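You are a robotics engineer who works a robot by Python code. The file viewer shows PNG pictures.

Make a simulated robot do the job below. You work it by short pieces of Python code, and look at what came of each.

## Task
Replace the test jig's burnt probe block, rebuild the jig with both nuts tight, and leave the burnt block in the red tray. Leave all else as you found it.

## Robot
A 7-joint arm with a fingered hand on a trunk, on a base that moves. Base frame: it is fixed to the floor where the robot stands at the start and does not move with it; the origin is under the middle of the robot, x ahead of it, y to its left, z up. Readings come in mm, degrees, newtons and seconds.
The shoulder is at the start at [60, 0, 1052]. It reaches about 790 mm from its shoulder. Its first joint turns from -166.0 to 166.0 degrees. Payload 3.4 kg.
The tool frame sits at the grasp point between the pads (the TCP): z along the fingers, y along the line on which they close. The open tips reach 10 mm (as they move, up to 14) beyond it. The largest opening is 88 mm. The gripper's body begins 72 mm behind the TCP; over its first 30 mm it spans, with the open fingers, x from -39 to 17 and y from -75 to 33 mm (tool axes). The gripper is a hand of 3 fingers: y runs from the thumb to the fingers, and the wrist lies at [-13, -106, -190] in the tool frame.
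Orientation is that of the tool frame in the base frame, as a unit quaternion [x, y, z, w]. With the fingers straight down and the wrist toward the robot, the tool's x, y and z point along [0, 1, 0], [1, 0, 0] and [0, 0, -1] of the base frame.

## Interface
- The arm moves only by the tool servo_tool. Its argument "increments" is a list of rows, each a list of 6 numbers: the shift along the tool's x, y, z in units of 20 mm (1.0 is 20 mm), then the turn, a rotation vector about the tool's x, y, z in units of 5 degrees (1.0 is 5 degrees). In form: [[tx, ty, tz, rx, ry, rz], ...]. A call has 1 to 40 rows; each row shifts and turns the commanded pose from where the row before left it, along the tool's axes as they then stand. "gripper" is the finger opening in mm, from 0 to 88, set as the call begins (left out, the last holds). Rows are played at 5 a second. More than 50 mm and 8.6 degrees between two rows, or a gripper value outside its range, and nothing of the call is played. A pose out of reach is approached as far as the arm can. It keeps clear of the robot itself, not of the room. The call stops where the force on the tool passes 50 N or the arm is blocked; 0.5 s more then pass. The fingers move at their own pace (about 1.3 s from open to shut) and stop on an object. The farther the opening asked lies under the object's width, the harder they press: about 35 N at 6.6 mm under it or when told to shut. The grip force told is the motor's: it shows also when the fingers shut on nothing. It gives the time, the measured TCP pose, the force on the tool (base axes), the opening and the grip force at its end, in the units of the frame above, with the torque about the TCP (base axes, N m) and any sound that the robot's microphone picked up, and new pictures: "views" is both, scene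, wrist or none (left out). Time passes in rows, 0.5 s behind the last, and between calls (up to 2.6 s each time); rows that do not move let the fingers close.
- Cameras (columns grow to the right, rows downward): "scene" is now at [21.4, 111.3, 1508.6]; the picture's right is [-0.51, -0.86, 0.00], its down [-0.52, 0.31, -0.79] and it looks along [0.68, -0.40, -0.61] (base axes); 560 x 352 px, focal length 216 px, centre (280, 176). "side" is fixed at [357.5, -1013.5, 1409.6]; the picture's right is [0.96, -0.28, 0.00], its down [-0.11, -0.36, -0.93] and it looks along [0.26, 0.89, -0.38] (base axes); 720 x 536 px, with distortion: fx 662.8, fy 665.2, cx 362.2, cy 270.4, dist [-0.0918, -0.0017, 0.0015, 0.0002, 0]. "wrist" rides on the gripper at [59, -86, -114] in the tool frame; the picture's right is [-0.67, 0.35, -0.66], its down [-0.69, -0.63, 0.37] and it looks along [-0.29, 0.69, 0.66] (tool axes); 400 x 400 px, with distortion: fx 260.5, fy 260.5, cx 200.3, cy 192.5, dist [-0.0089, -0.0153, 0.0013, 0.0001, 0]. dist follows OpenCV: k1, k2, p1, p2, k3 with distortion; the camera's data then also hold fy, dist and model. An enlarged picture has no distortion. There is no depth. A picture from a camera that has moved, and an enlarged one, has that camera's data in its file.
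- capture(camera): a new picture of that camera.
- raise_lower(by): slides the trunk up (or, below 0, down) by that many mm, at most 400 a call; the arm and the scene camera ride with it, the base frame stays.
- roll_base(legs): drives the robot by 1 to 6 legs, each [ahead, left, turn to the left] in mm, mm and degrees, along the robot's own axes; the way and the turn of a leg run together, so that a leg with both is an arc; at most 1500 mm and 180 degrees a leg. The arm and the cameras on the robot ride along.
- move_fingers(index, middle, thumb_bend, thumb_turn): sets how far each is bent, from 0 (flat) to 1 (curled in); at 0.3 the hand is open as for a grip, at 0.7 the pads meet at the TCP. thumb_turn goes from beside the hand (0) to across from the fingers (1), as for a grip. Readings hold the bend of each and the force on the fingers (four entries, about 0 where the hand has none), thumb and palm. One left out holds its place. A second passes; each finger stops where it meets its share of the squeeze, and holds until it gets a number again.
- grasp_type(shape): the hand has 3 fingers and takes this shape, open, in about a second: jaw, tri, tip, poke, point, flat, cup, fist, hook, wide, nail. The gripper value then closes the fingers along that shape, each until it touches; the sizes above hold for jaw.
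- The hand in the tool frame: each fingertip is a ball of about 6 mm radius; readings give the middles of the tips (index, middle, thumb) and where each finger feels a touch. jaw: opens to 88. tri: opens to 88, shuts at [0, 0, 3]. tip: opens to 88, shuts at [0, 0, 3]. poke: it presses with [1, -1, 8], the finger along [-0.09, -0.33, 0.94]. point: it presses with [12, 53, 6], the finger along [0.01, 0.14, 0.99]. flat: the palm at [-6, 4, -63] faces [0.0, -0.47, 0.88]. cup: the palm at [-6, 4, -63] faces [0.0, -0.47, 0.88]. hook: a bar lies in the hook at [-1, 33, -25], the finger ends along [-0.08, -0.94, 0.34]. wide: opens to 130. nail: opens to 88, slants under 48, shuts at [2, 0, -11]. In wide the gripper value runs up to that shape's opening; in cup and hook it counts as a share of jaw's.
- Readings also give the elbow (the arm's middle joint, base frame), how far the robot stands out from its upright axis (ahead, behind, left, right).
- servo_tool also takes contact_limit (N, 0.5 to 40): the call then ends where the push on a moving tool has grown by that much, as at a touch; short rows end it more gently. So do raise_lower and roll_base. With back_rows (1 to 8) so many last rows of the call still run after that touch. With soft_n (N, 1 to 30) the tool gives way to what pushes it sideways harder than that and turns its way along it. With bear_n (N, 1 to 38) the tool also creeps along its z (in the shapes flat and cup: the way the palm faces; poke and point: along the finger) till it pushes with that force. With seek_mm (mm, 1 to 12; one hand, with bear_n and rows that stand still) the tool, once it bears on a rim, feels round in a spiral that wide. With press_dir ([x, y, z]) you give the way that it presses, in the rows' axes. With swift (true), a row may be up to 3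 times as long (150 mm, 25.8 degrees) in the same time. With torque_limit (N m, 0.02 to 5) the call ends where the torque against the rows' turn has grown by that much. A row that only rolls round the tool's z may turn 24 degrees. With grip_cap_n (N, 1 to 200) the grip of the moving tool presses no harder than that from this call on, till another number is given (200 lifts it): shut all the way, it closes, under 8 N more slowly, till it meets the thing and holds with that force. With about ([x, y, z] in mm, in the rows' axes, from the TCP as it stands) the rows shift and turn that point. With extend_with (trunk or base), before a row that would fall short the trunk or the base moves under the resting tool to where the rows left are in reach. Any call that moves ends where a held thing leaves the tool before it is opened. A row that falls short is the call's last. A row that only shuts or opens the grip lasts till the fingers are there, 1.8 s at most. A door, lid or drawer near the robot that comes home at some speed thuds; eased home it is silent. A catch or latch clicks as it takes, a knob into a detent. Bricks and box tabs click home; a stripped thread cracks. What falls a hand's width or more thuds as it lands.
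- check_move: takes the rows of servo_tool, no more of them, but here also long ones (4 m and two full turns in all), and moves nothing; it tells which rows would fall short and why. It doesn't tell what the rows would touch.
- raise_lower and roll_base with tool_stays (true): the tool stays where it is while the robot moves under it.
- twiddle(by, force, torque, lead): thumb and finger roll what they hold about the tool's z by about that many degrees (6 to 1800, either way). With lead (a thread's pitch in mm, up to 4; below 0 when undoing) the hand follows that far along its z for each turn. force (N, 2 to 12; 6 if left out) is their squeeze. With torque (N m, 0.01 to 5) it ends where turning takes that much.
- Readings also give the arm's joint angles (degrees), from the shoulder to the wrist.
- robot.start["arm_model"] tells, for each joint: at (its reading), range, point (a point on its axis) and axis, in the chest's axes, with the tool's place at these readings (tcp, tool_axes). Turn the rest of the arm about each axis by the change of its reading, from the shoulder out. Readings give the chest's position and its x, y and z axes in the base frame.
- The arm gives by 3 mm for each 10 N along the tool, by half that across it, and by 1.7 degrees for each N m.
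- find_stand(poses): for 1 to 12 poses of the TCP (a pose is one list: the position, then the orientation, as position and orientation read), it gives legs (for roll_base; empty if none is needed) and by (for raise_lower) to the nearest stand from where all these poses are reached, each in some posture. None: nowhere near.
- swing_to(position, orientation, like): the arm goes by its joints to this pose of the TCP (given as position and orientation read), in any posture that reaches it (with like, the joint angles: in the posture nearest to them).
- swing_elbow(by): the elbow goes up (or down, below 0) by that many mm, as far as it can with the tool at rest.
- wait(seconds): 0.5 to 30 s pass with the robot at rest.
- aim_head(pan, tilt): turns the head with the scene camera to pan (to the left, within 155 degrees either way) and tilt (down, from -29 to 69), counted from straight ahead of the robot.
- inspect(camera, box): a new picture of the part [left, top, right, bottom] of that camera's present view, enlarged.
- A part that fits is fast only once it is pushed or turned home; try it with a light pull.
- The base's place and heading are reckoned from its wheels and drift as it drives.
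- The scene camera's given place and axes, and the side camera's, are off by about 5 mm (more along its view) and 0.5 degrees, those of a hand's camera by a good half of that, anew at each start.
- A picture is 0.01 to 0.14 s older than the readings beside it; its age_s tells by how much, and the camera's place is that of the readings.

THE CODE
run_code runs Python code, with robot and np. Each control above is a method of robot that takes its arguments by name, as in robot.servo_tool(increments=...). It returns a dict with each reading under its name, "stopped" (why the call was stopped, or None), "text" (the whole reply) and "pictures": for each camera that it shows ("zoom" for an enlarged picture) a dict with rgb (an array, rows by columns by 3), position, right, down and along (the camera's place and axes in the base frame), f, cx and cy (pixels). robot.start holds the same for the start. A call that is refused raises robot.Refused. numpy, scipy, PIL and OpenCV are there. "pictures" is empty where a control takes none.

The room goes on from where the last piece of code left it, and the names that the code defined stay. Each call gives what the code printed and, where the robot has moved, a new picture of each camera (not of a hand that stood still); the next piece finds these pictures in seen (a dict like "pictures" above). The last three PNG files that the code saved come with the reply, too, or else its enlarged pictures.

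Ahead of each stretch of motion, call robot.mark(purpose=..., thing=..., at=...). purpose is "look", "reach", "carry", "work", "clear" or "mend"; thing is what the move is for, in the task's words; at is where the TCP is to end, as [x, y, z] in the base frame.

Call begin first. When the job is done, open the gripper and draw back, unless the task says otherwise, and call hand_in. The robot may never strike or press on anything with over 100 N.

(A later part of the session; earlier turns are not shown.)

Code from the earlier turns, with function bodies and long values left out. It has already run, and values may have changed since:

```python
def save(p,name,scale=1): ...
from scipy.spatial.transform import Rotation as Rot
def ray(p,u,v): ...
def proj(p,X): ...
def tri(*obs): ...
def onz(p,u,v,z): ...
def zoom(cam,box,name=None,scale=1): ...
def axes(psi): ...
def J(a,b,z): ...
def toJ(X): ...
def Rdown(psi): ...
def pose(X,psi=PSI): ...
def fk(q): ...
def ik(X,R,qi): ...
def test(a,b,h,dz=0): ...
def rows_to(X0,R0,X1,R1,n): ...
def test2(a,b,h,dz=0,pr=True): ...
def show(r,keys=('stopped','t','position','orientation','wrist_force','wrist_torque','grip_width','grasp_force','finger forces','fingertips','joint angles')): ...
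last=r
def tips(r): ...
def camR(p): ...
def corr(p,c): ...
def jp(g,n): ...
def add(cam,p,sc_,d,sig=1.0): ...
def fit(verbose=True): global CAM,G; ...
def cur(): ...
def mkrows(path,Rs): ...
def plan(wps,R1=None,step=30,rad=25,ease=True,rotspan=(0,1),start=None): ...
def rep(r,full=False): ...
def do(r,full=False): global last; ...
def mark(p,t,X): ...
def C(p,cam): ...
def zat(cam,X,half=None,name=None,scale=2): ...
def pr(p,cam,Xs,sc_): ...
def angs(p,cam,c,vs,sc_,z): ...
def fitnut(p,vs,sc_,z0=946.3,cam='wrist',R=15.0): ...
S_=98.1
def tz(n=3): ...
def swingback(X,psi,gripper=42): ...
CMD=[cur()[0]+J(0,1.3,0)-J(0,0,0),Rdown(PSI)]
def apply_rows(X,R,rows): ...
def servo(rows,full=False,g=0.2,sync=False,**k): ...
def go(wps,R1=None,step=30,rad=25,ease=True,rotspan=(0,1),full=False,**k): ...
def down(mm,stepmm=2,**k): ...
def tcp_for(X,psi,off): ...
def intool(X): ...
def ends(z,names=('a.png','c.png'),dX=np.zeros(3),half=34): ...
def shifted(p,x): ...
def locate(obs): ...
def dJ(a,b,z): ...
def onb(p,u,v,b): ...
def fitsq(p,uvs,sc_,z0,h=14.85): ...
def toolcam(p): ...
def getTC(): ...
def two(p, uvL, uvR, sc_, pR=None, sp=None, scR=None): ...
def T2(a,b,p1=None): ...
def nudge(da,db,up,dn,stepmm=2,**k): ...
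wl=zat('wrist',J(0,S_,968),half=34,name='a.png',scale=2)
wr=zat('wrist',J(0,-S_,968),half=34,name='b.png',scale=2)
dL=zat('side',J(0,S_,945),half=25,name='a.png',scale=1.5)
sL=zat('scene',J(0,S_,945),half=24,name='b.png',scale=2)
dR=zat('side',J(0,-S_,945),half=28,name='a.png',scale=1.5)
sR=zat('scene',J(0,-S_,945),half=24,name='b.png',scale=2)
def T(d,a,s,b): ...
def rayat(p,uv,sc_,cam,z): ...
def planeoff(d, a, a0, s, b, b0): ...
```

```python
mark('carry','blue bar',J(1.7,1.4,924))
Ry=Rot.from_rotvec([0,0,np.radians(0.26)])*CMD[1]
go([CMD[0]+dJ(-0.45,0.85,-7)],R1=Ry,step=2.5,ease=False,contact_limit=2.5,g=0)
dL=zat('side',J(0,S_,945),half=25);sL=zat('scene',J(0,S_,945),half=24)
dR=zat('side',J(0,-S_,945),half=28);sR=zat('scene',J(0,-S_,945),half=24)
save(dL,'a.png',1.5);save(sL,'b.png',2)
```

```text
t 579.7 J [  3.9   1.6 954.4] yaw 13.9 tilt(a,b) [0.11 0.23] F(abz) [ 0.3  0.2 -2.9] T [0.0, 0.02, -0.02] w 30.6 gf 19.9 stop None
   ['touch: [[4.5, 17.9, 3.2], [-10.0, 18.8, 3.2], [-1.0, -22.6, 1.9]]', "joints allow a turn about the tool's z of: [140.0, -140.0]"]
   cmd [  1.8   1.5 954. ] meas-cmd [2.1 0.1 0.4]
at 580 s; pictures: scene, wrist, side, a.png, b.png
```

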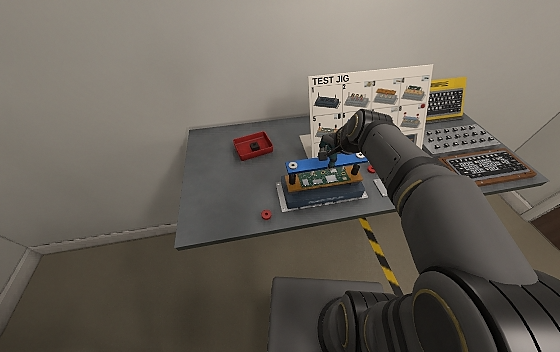

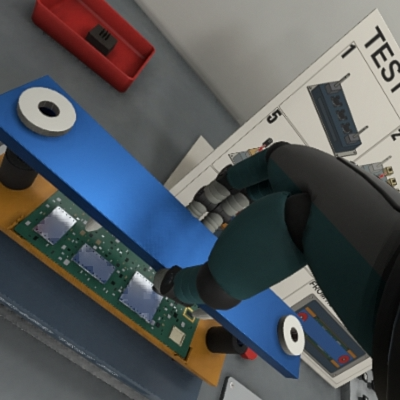

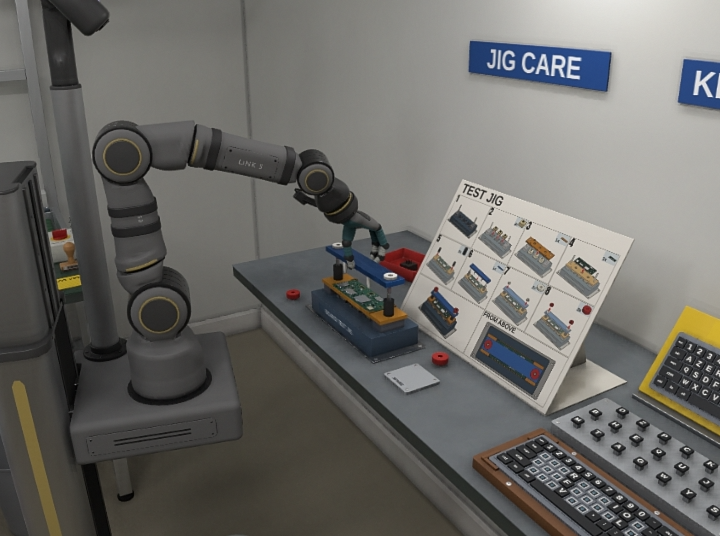

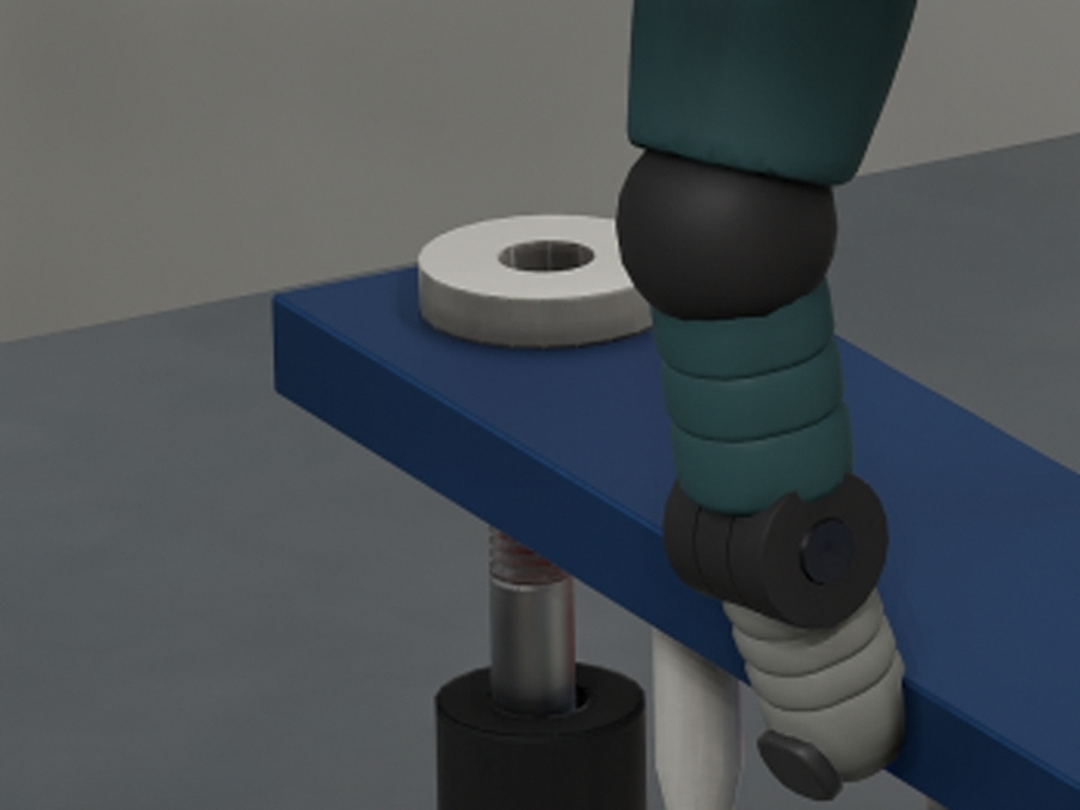

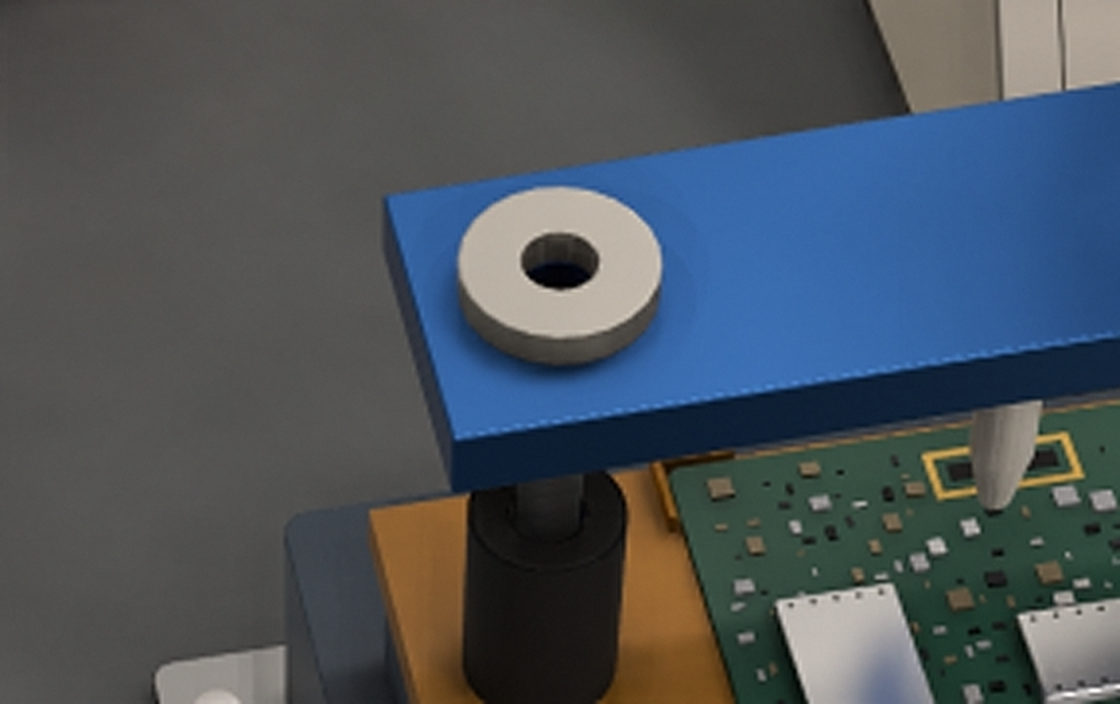

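```python
save(dR,'a.png',1.5);save(sR,'b.png',2)
```

```text
at 580 s; pictures: a.png, b.png
```

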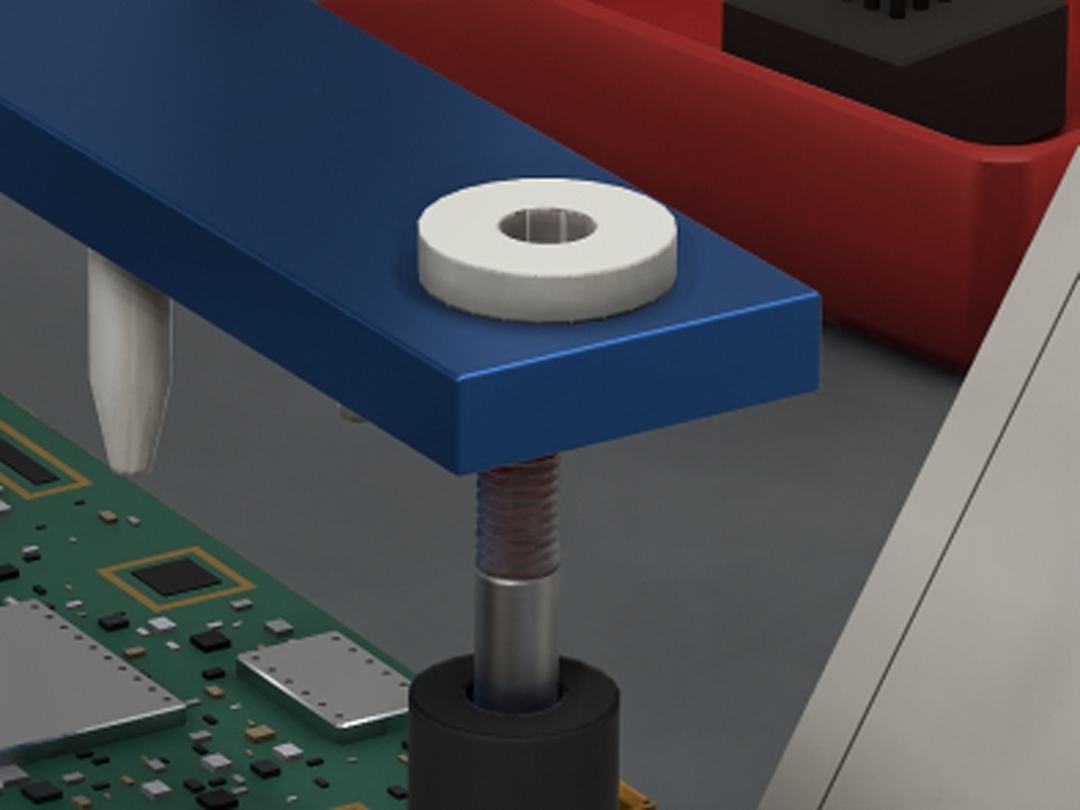

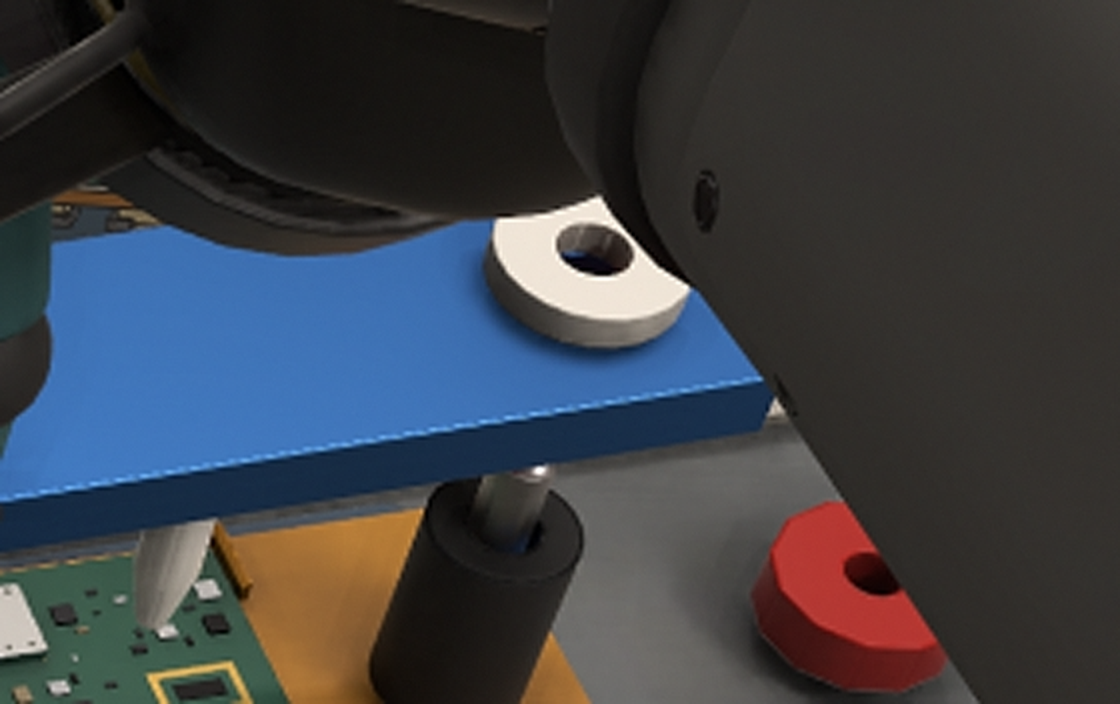

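```python
def baroff(l1,l2,r1,r2):
    print('L',planeoff(dL,l1,(532.5,600),sL,l2,(550,480)),T(dL,l1,sL,l2))
    print('R',planeoff(dR,r1,(517.5,566),sR,r2,(515,488)),T(dR,r1,sR,r2))
baroff((546,255),(560,261),(548,226),(595,249))
print(last['joint angles'])
```

```text
L (array([ 1.15, 98.52]), array([-0.77, 98.69]), array([ 1.92, -0.17])) (array([  1.3,  98.4, 960.6]), [0.2, 0.2])
R (array([  0.18, -97.47]), array([ -2.52, -97.33]), array([ 2.7 , -0.14])) (array([  0.3, -97.6, 963. ]), [0.2, 0.2])
[0.7, -13.5, 2.6, 120.6, 13.5, 37.2, -20.3]
at 580 s; pictures: none, as the robot has not moved
```

```python
def look4():
    global dL,sL,dR,sR
    dL=zat('side',J(0,S_,945),half=25);sL=zat('scene',J(0,S_,945),half=24)
    dR=zat('side',J(0,-S_,945),half=28);sR=zat('scene',J(0,-S_,945),half=24)
    from PIL import Image
    f=lambda p,s:np.array(Image.fromarray(p['rgb']).resize((int(p['rgb'].shape[1]*s),int(p['rgb'].shape[0]*s)),Image.LANCZOS))
    # crops keep the x of the enlargements: L on top, R below
    Image.fromarray(f(dL,1.5)).save('a.png');Image.fromarray(f(dR,1.5)).save('b.png')
    Image.fromarray(np.vstack([f(sL,2)[:600],f(sR,2)[:600]])).save('c.png')
Ry=Rot.from_rotvec([0,0,np.radians(-0.2)])*CMD[1]
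go([CMD[0]+dJ(-2.1,0.1,-0.7)],R1=Ry,step=1.2,ease=False,contact_limit=2.5,g=0)
look4()
```

```text
t 580.6 J [  1.2   1.9 953.9] yaw 13.9 tilt(a,b) [0.11 0.23] F(abz) [ 0.  0. -2.] T [0.02, 0.03, 0.02] w 30.6 gf 20.1 stop None
   ['touch: [[3.7, 17.3, 2.6], [-10.0, 18.2, 3.6], [-1.3, -22.3, 2.5]]', "joints allow a turn about the tool's z of: [140.0, -140.0]"]
   cmd [ -0.3   1.6 953.3] meas-cmd [1.5 0.3 0.6]
at 581 s; pictures: scene, wrist, side, a.png, b.png, c.png
```

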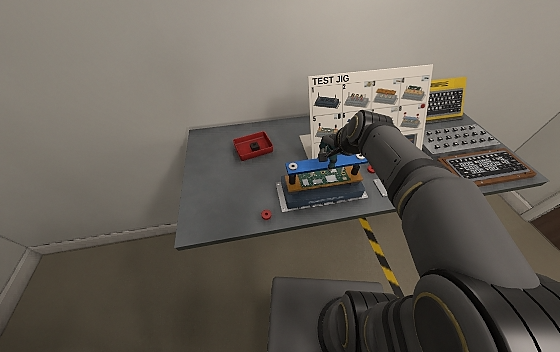

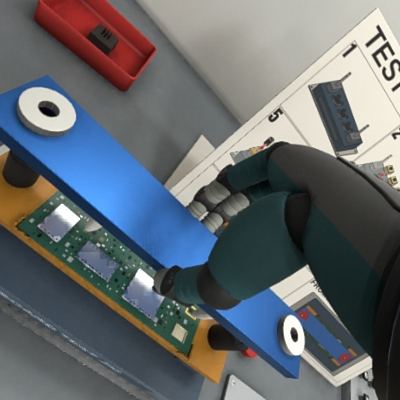

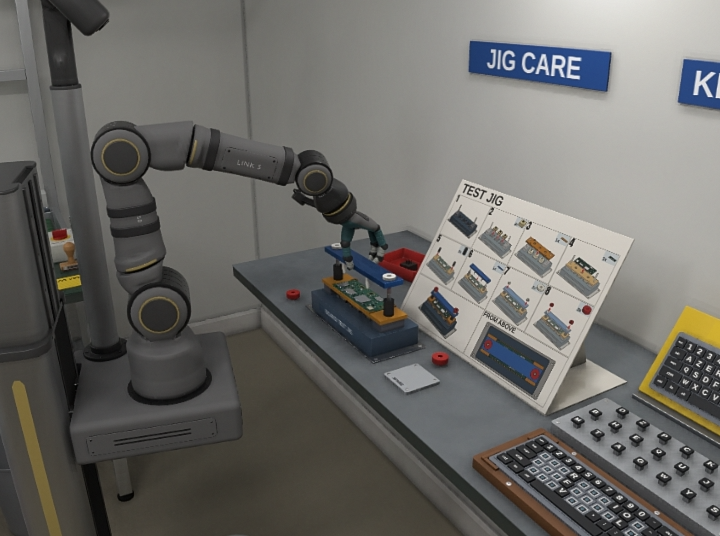

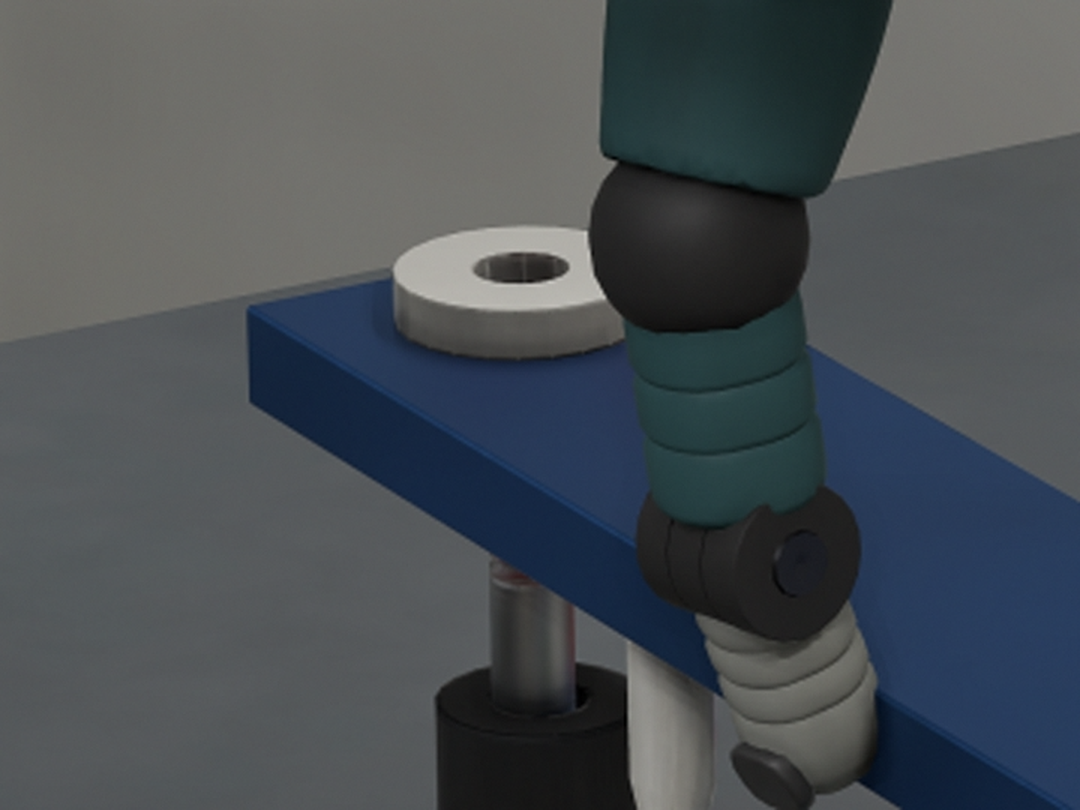

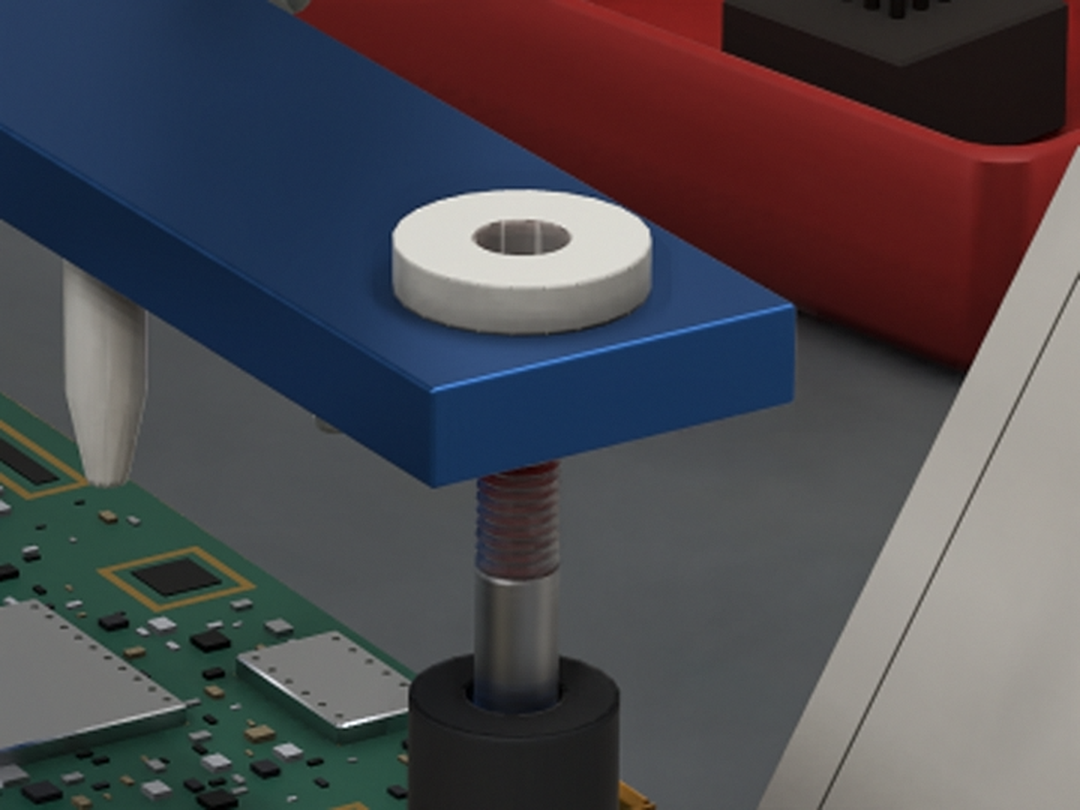

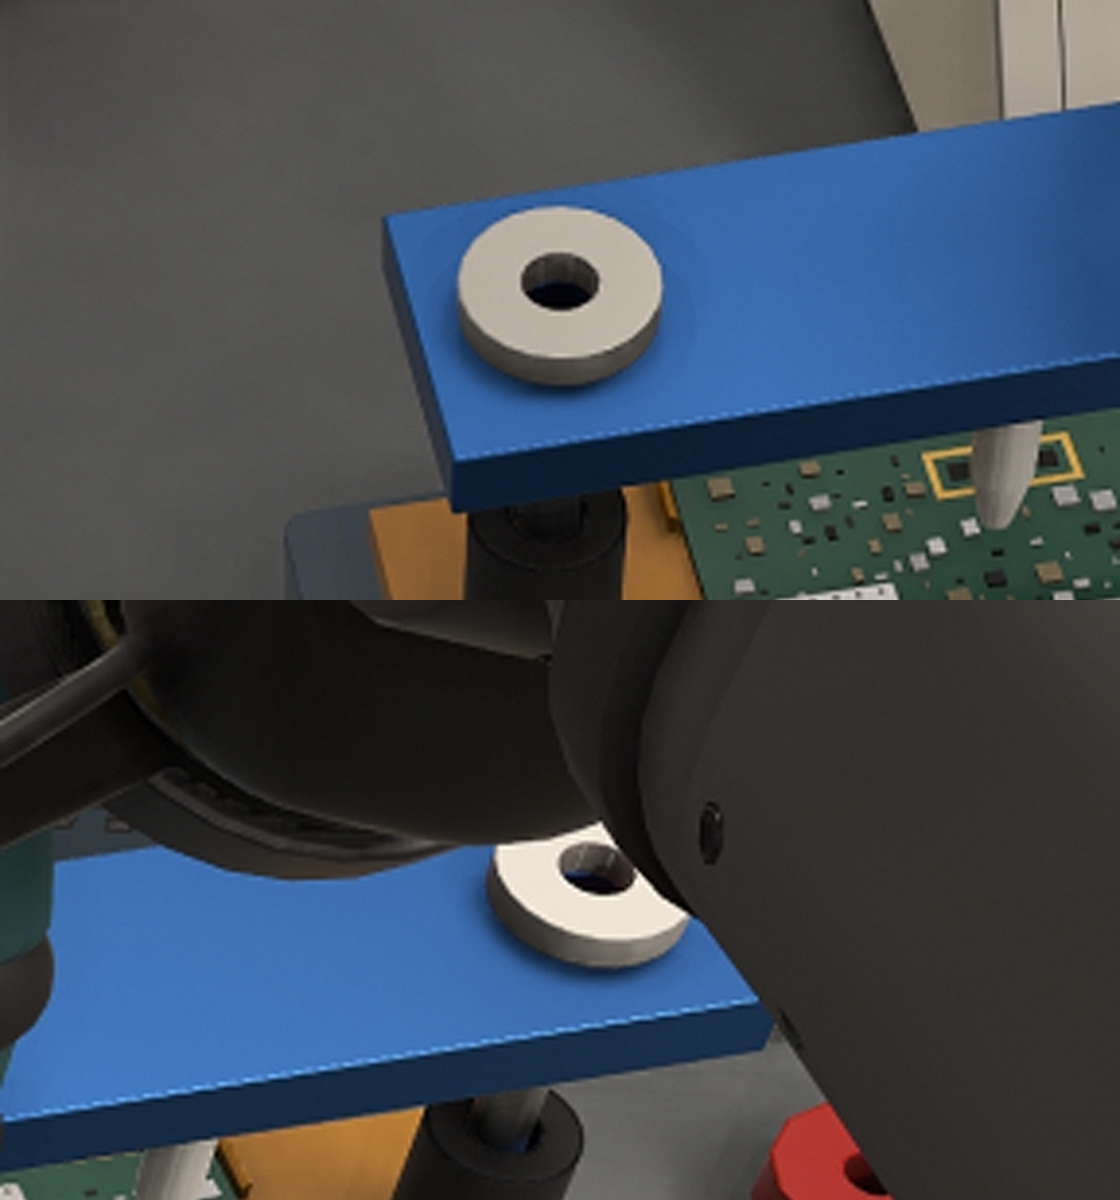

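```python
baroff((521,267),(560,281),(522,237),(597,268))
```

```text
L (array([-1.24, 99.05]), array([-0.77, 98.69]), array([-0.47,  0.36])) (array([ -1.1,  99. , 959.7]), [0.2, 0.2])
R (array([ -2.28, -96.86]), array([ -2.54, -97.36]), array([0.26, 0.5 ])) (array([ -2.2, -97. , 962.2]), [0.2, 0.2])
at 581 s; pictures: none, as the robot has not moved
```

```python
Ry=Rot.from_rotvec([0,0,np.radians(-0.12)])*CMD[1]
go([CMD[0]+dJ(0.15,-0.3,-9)],R1=Ry,step=2,ease=False,contact_limit=2.5,g=0,rotspan=(0,0.3))
look4()
```

```text
t 582.4 J [ -0.6   1.9 945.8] yaw 13.6 tilt(a,b) [0.11 0.23] F(abz) [ 0.4 -0.2 -3.2] T [0.0, -0.05, 0.01] w 30.6 gf 20.5 stop None
   ['touch: [[3.4, 18.3, 3.6], [-9.8, 18.0, 3.1], [-0.5, -21.9, 2.3]]', "joints allow a turn about the tool's z of: [150.0, -140.0]"]
   cmd [ -0.2   1.3 944.3] meas-cmd [-0.4  0.6  1.5]
at 582 s; pictures: scene, wrist, side, a.png, b.png, c.png
```

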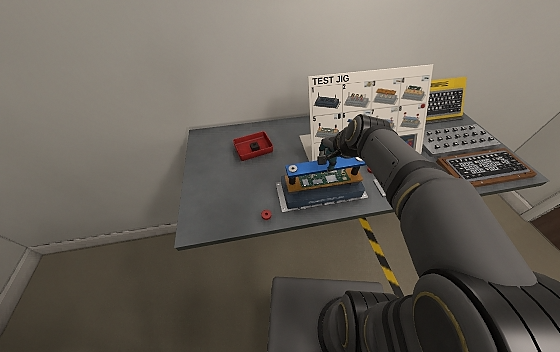

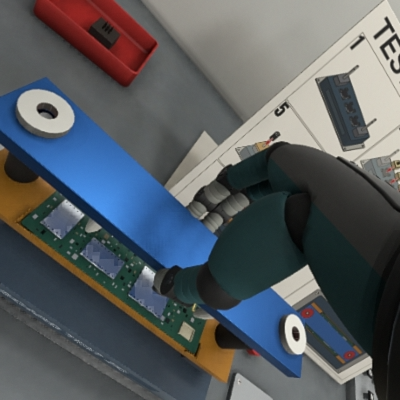

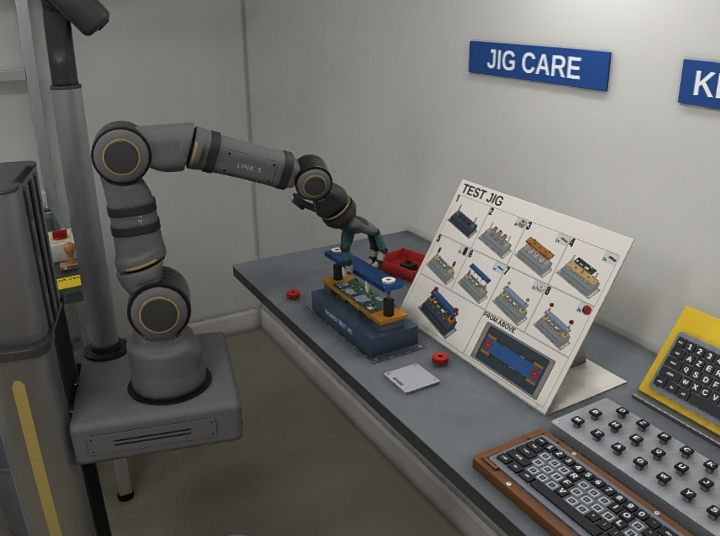

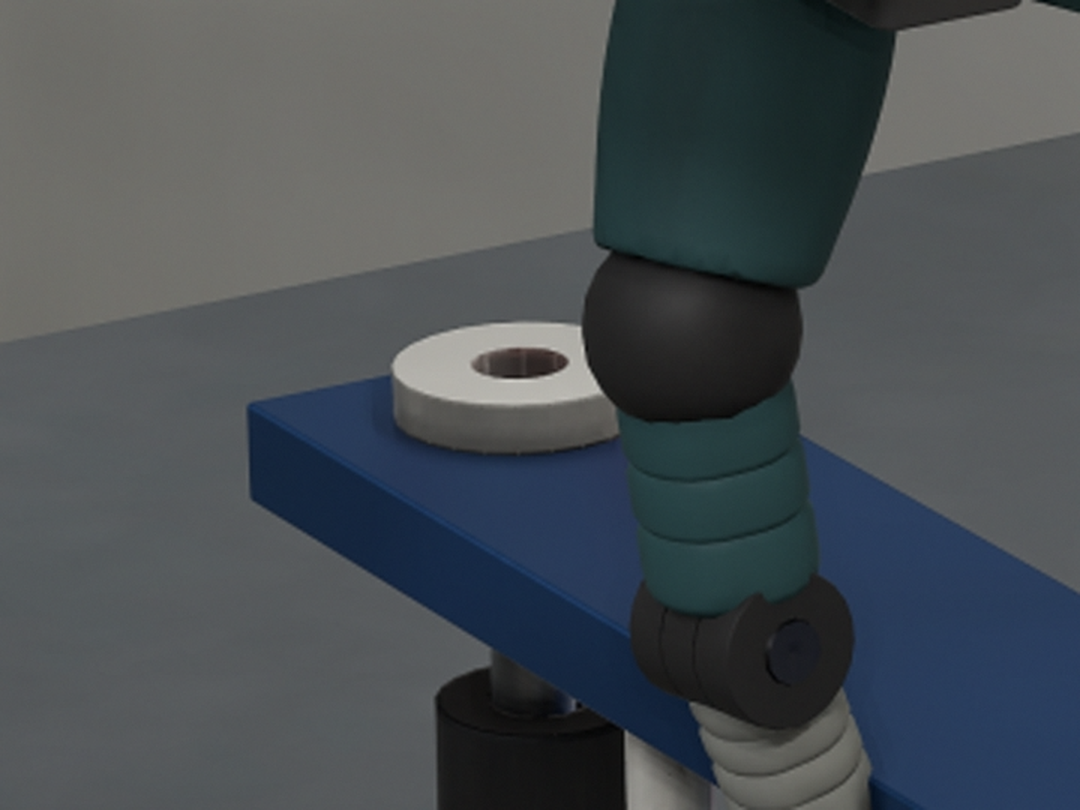

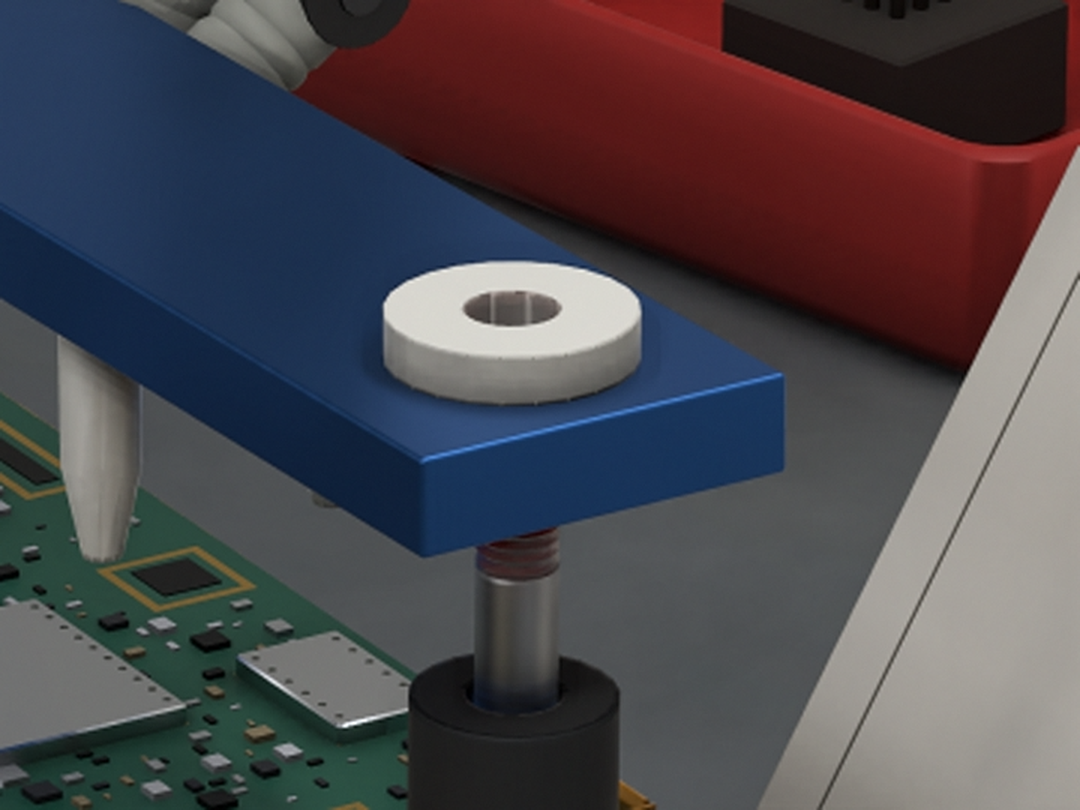

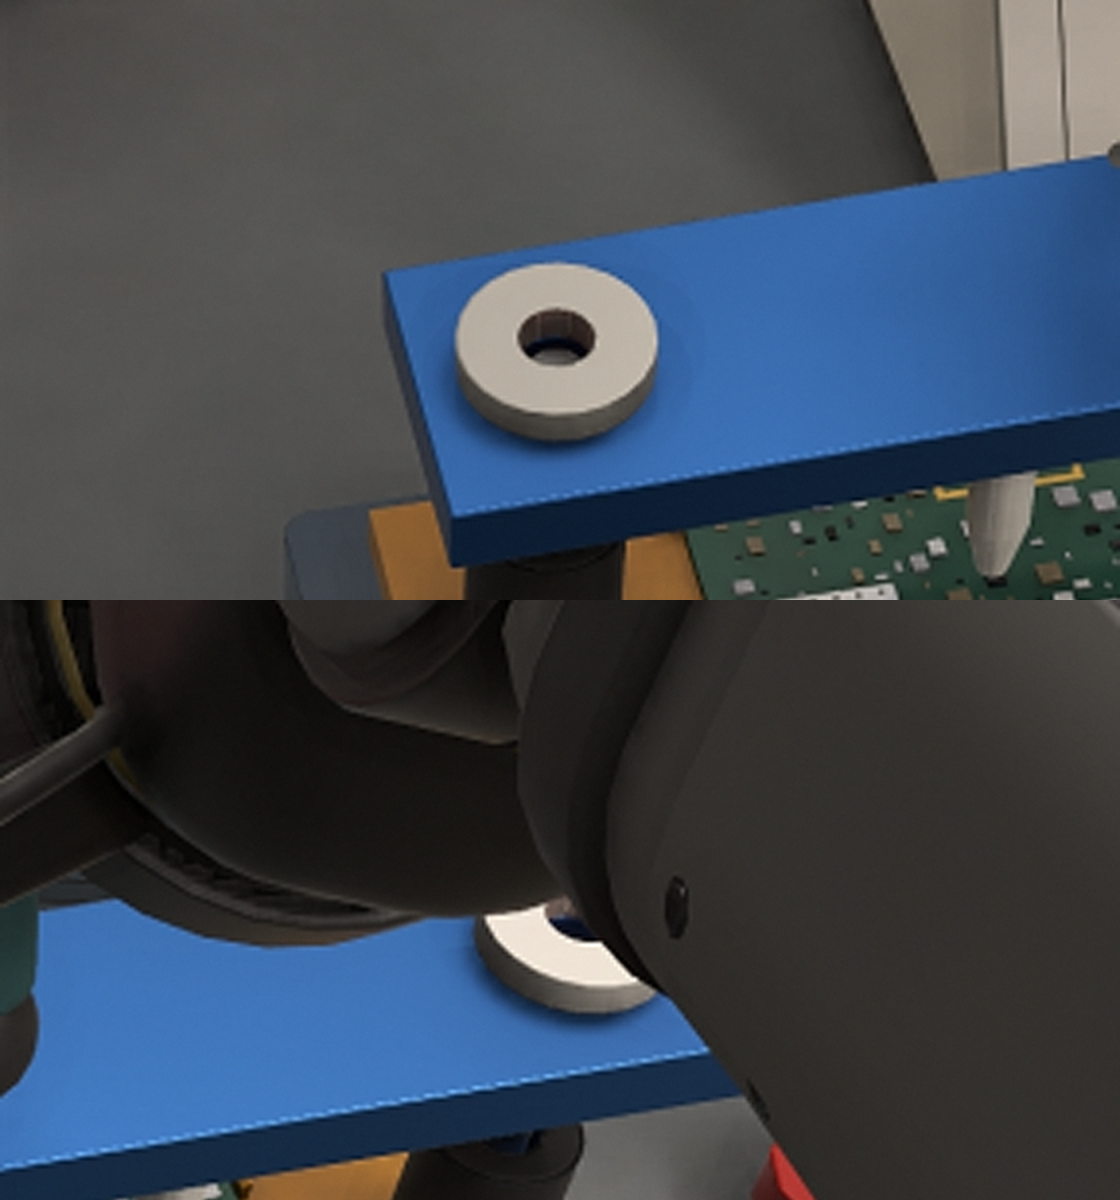

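```python
baroff((520,362),(556.5,337),(512,308),(585,314))
wl=zat('wrist',J(0,S_,951),half=34,name='a.png',scale=2)
wr=zat('wrist',J(0,-S_,954),half=34,name='b.png',scale=2)
```

```text
L (array([-1.46, 99.14]), array([-0.77, 98.69]), array([-0.69,  0.45])) (array([ -1.3,  99.1, 950.2]), [0.2, 0.2])
R (array([ -3.26, -96.86]), array([ -2.51, -97.31]), array([-0.75,  0.45])) (array([ -3.2, -97. , 955.3]), [0.2, 0.2])
at 582 s; pictures: a.png, b.png
```

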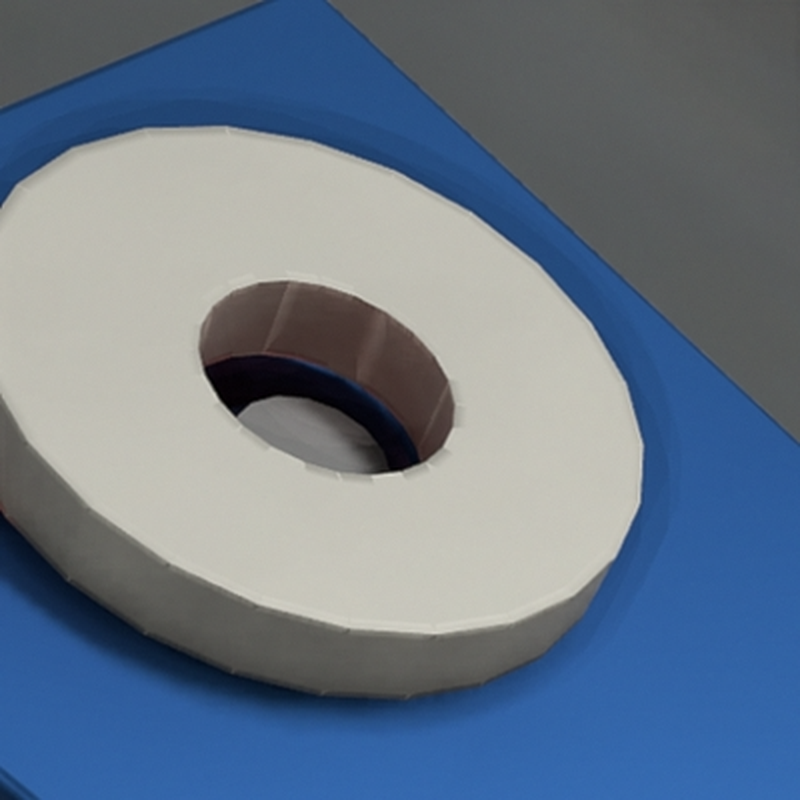

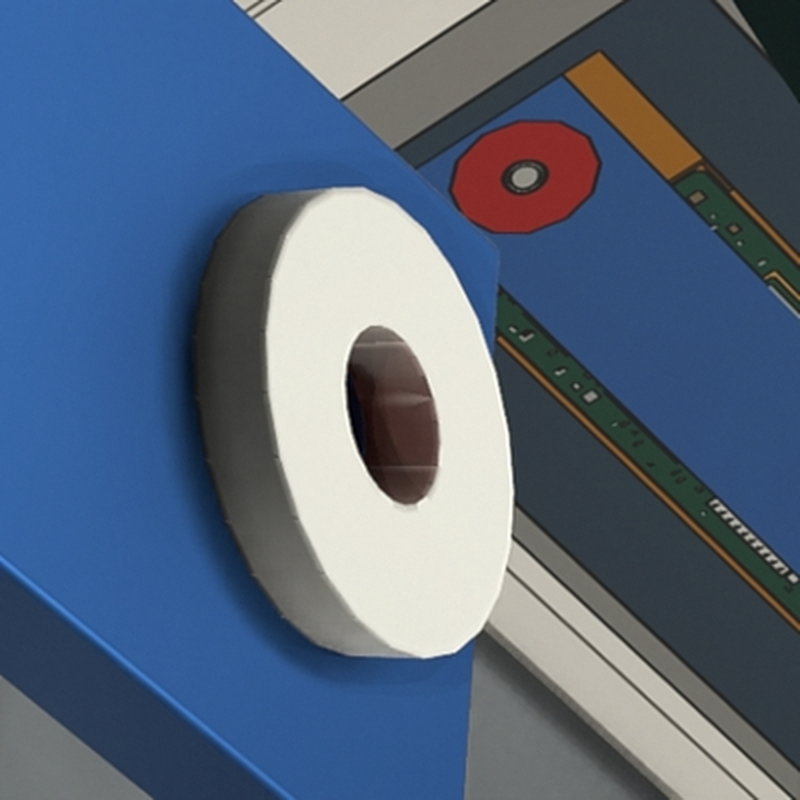

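```python
nudge(0.75,-0.45,0,10,stepmm=2,contact_limit=2.5)
look4()
```

```text
t 584.7 J [  2.2   0.8 937.4] yaw 13.6 tilt(a,b) [0.11 0.23] F(abz) [ 0.3  0.7 -0.8] T [0.0, -0.01, 0.05] w 30.8 gf 19.7 stop stopped in row 7: the force on the tool changed by as much as was asked; the commanded pose now lies on the row's line, as far along as the tool got
   ['touch: [[3.5, 18.0, 3.6], [-10.1, 18.1, 2.6], [-0.1, -21.4, 2.6]]', "joints allow a turn about the tool's z of: [150.0, -150.0]", "stopped in row 7: the force on the tool changed by as much as was asked; the commanded pose now lies on the row's line, as far along as the tool got"]
   cmd [  0.3   0.9 937.3] meas-cmd [ 1.9 -0.1  0.1]
at 585 s; pictures: scene, wrist, side, a.png, b.png, c.png
```

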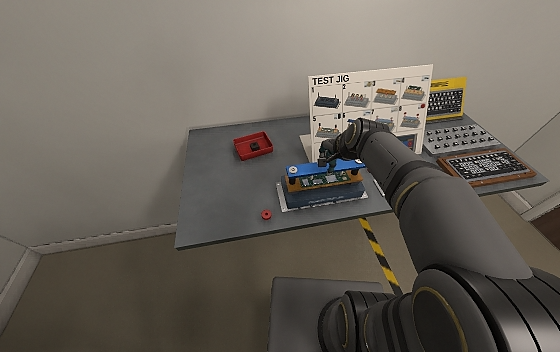

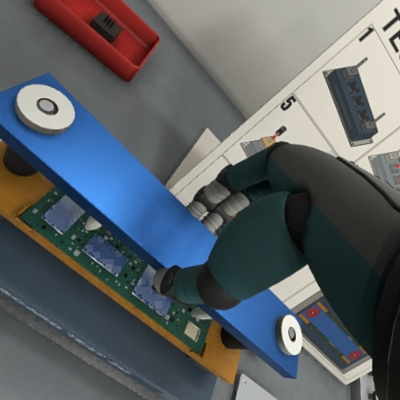

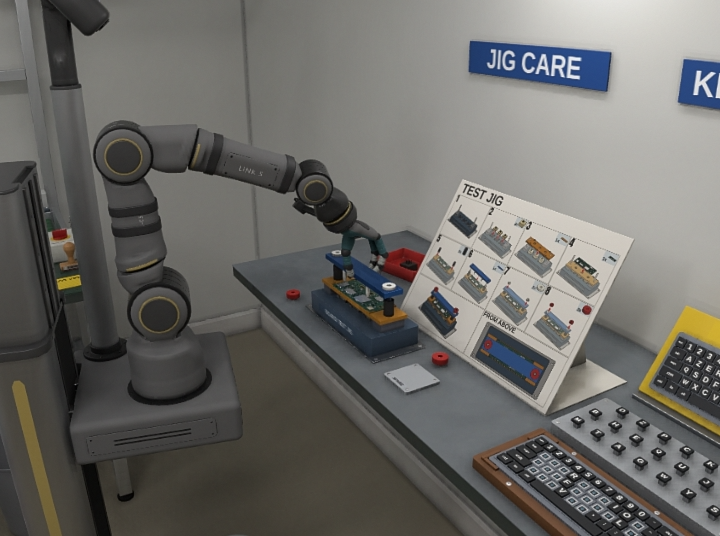

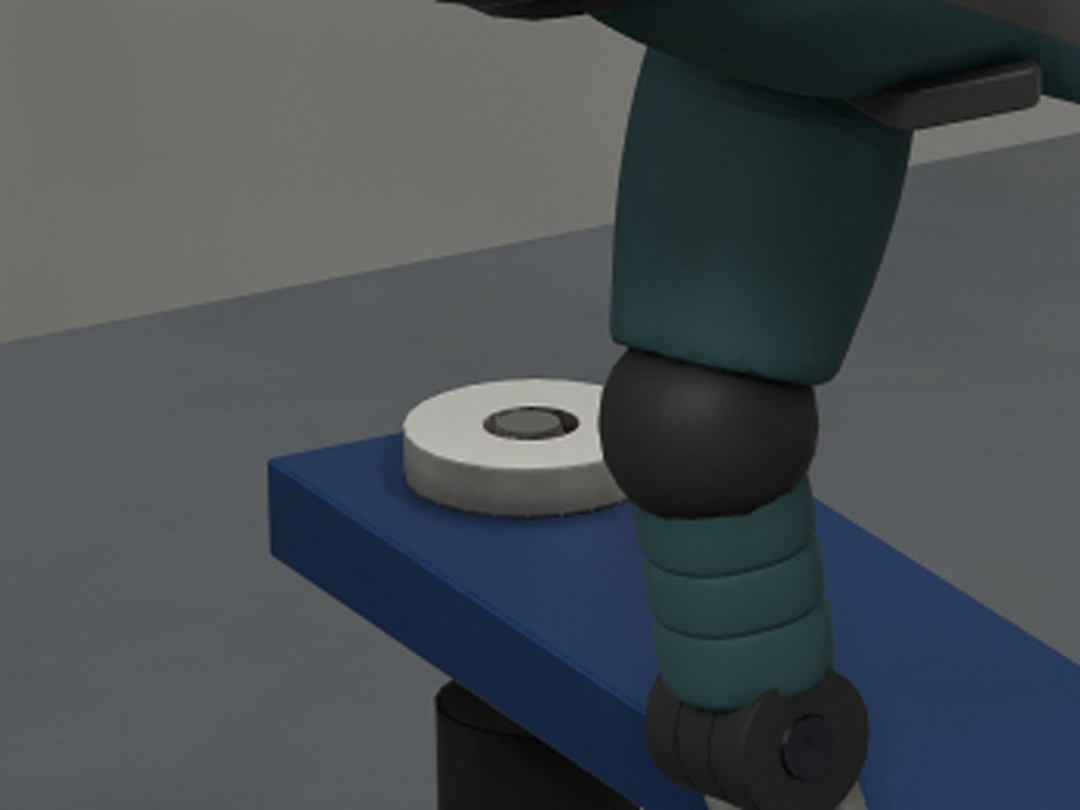

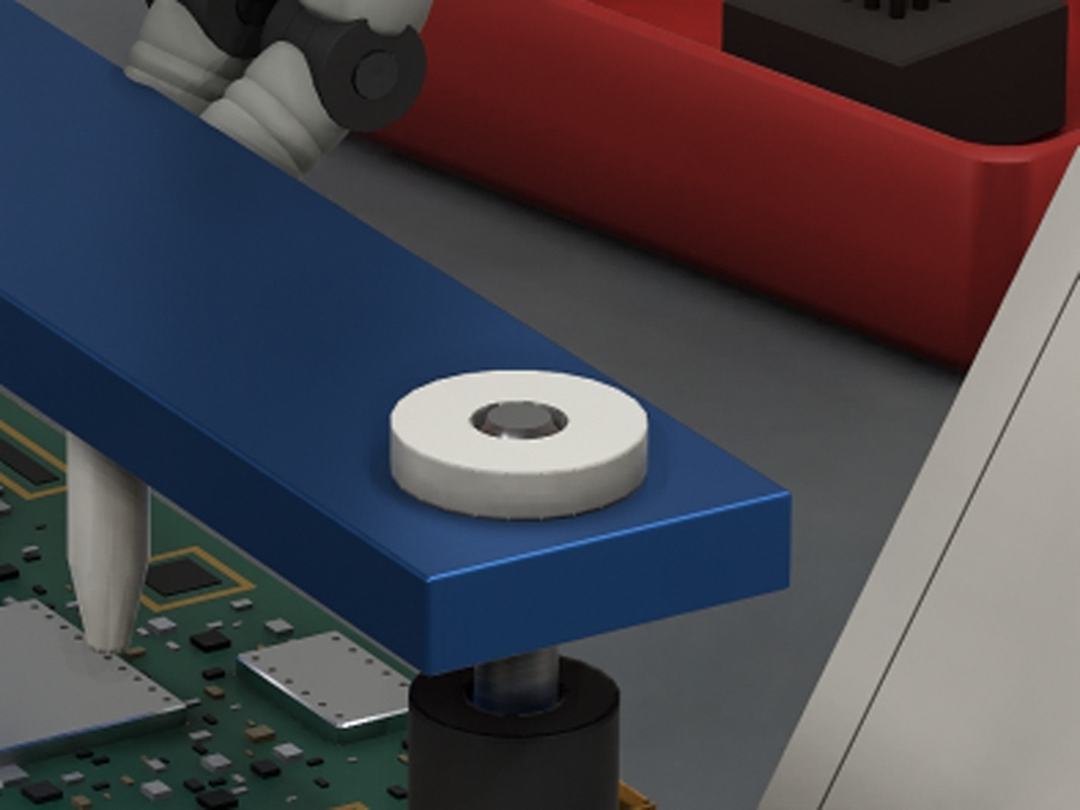

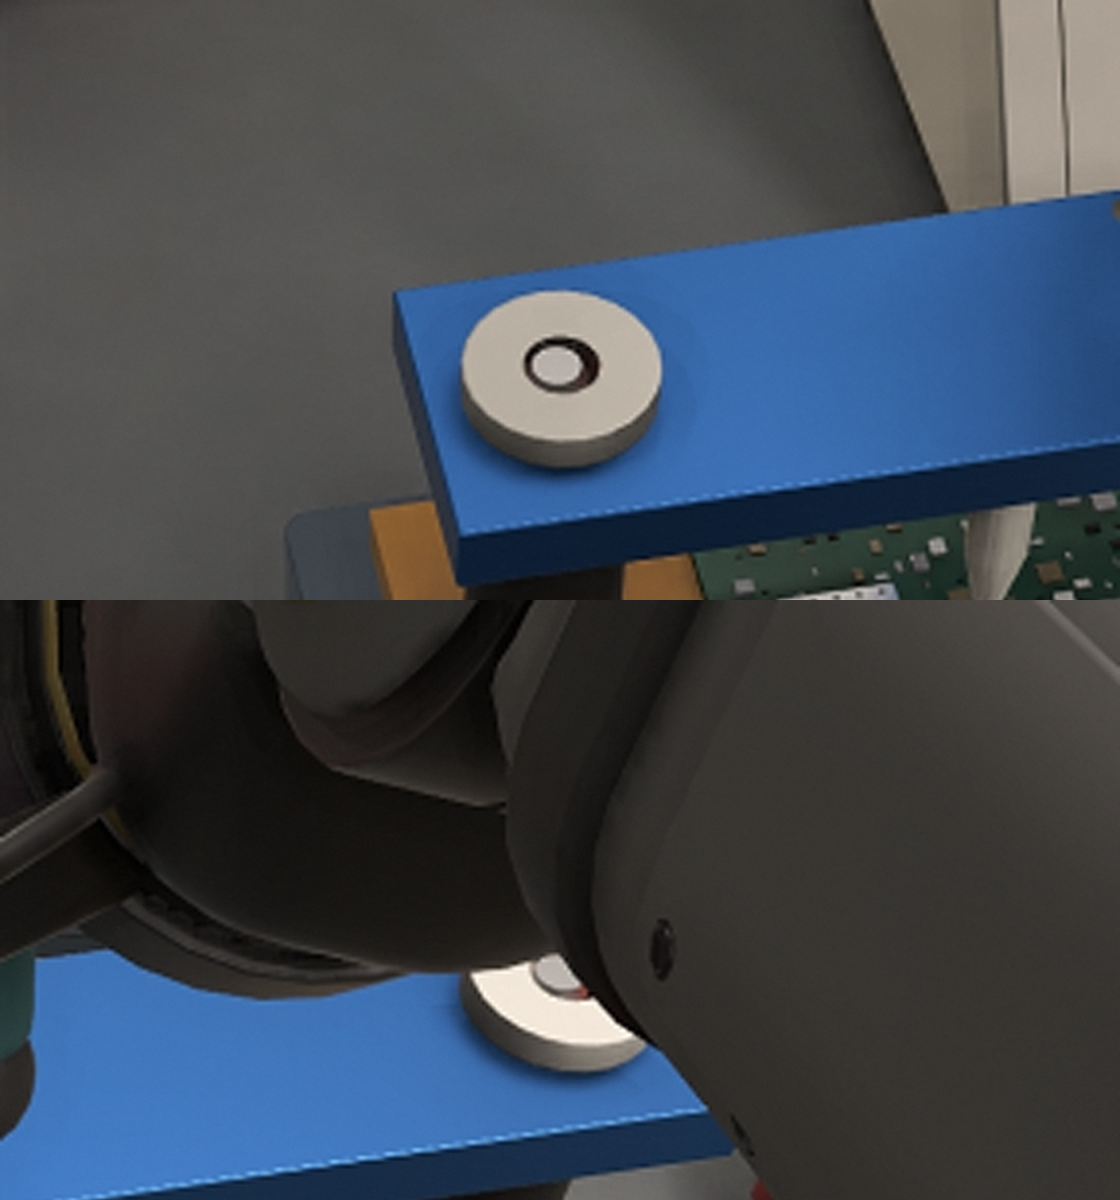

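```python
tL=T(dL,(528.5,422),sL,(556,367));print(tL)
zt=tL[0][2]
f=lambda p,uv,s,c,z:toJ(rayat(p,uv,s,c,z))
tipLs=f(sL,(556,367),2,'scene',zt);wLs=f(sL,(562,365),2,'scene',zt);print('scene: tip',tipLs,'washer',wLs)
for th in (4.6,5,5.4):
    c1=f(sL,(396,291),2,'scene',zt-th);c2=f(sL,(461,537),2,'scene',zt-th);print(th,'L corners',c1-tipLs,c2-tipLs,'mid',(c1+c2)/2-tipLs)
print('near-left corner, triangulated',T(dL,(268.5,461),sL,(461,537)))
zr=944.0
tipR=f(dR,(519.5,416),1.5,'side',zr);print('tipR',tipR,'washer',f(dR,(519,420),1.5,'side',zr-0.4))
for th in (5,5.4,5.8):
    c1=f(dR,(429,580),1.5,'side',zr-th);c2=f(dR,(791,491),1.5,'side',zr-th);print(th,'R corners',c1-tipR,c2-tipR,'mid',(c1+c2)/2-tipR)
wl=zat('wrist',J(0,S_,942),half=45,name='a.png',scale=2.5)
wr=zat('wrist',J(0,-S_,942),half=45,name='b.png',scale=2.5)
```

```text
(array([ -0.8,  98.8, 944.1]), [0.1, 0.1])
scene: tip [ -0.5  98.8 944.1] washer [ -0.3  98.  944.1]
4.6 L corners [19.9 15.2 -4.6] [-19.7  15.9  -4.6] mid [ 0.1  15.55 -4.6 ]
5 L corners [20.2 15.1 -5. ] [-19.4  15.9  -5. ] mid [ 0.4 15.5 -5. ]
5.4 L corners [20.6 15.  -5.4] [-19.1  15.8  -5.4] mid [ 0.75 15.4  -5.4 ]
near-left corner, triangulated (array([-20. , 114.7, 938.9]), [0.2, 0.2])
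tipR [ -2.2 -96.8 944. ] washer [ -2.3 -96.8 943.6]
5 R corners [-21.3 -18.   -5. ] [ 18.5 -18.   -5. ] mid [ -1.4 -18.   -5. ]
5.4 R corners [-20.9 -17.3  -5.4] [ 19.  -17.2  -5.4] mid [ -0.95 -17.25  -5.4 ]
5.8 R corners [-20.4 -16.5  -5.8] [ 19.5 -16.4  -5.8] mid [ -0.45 -16.45  -5.8 ]
at 585 s; pictures: a.png, b.png
```

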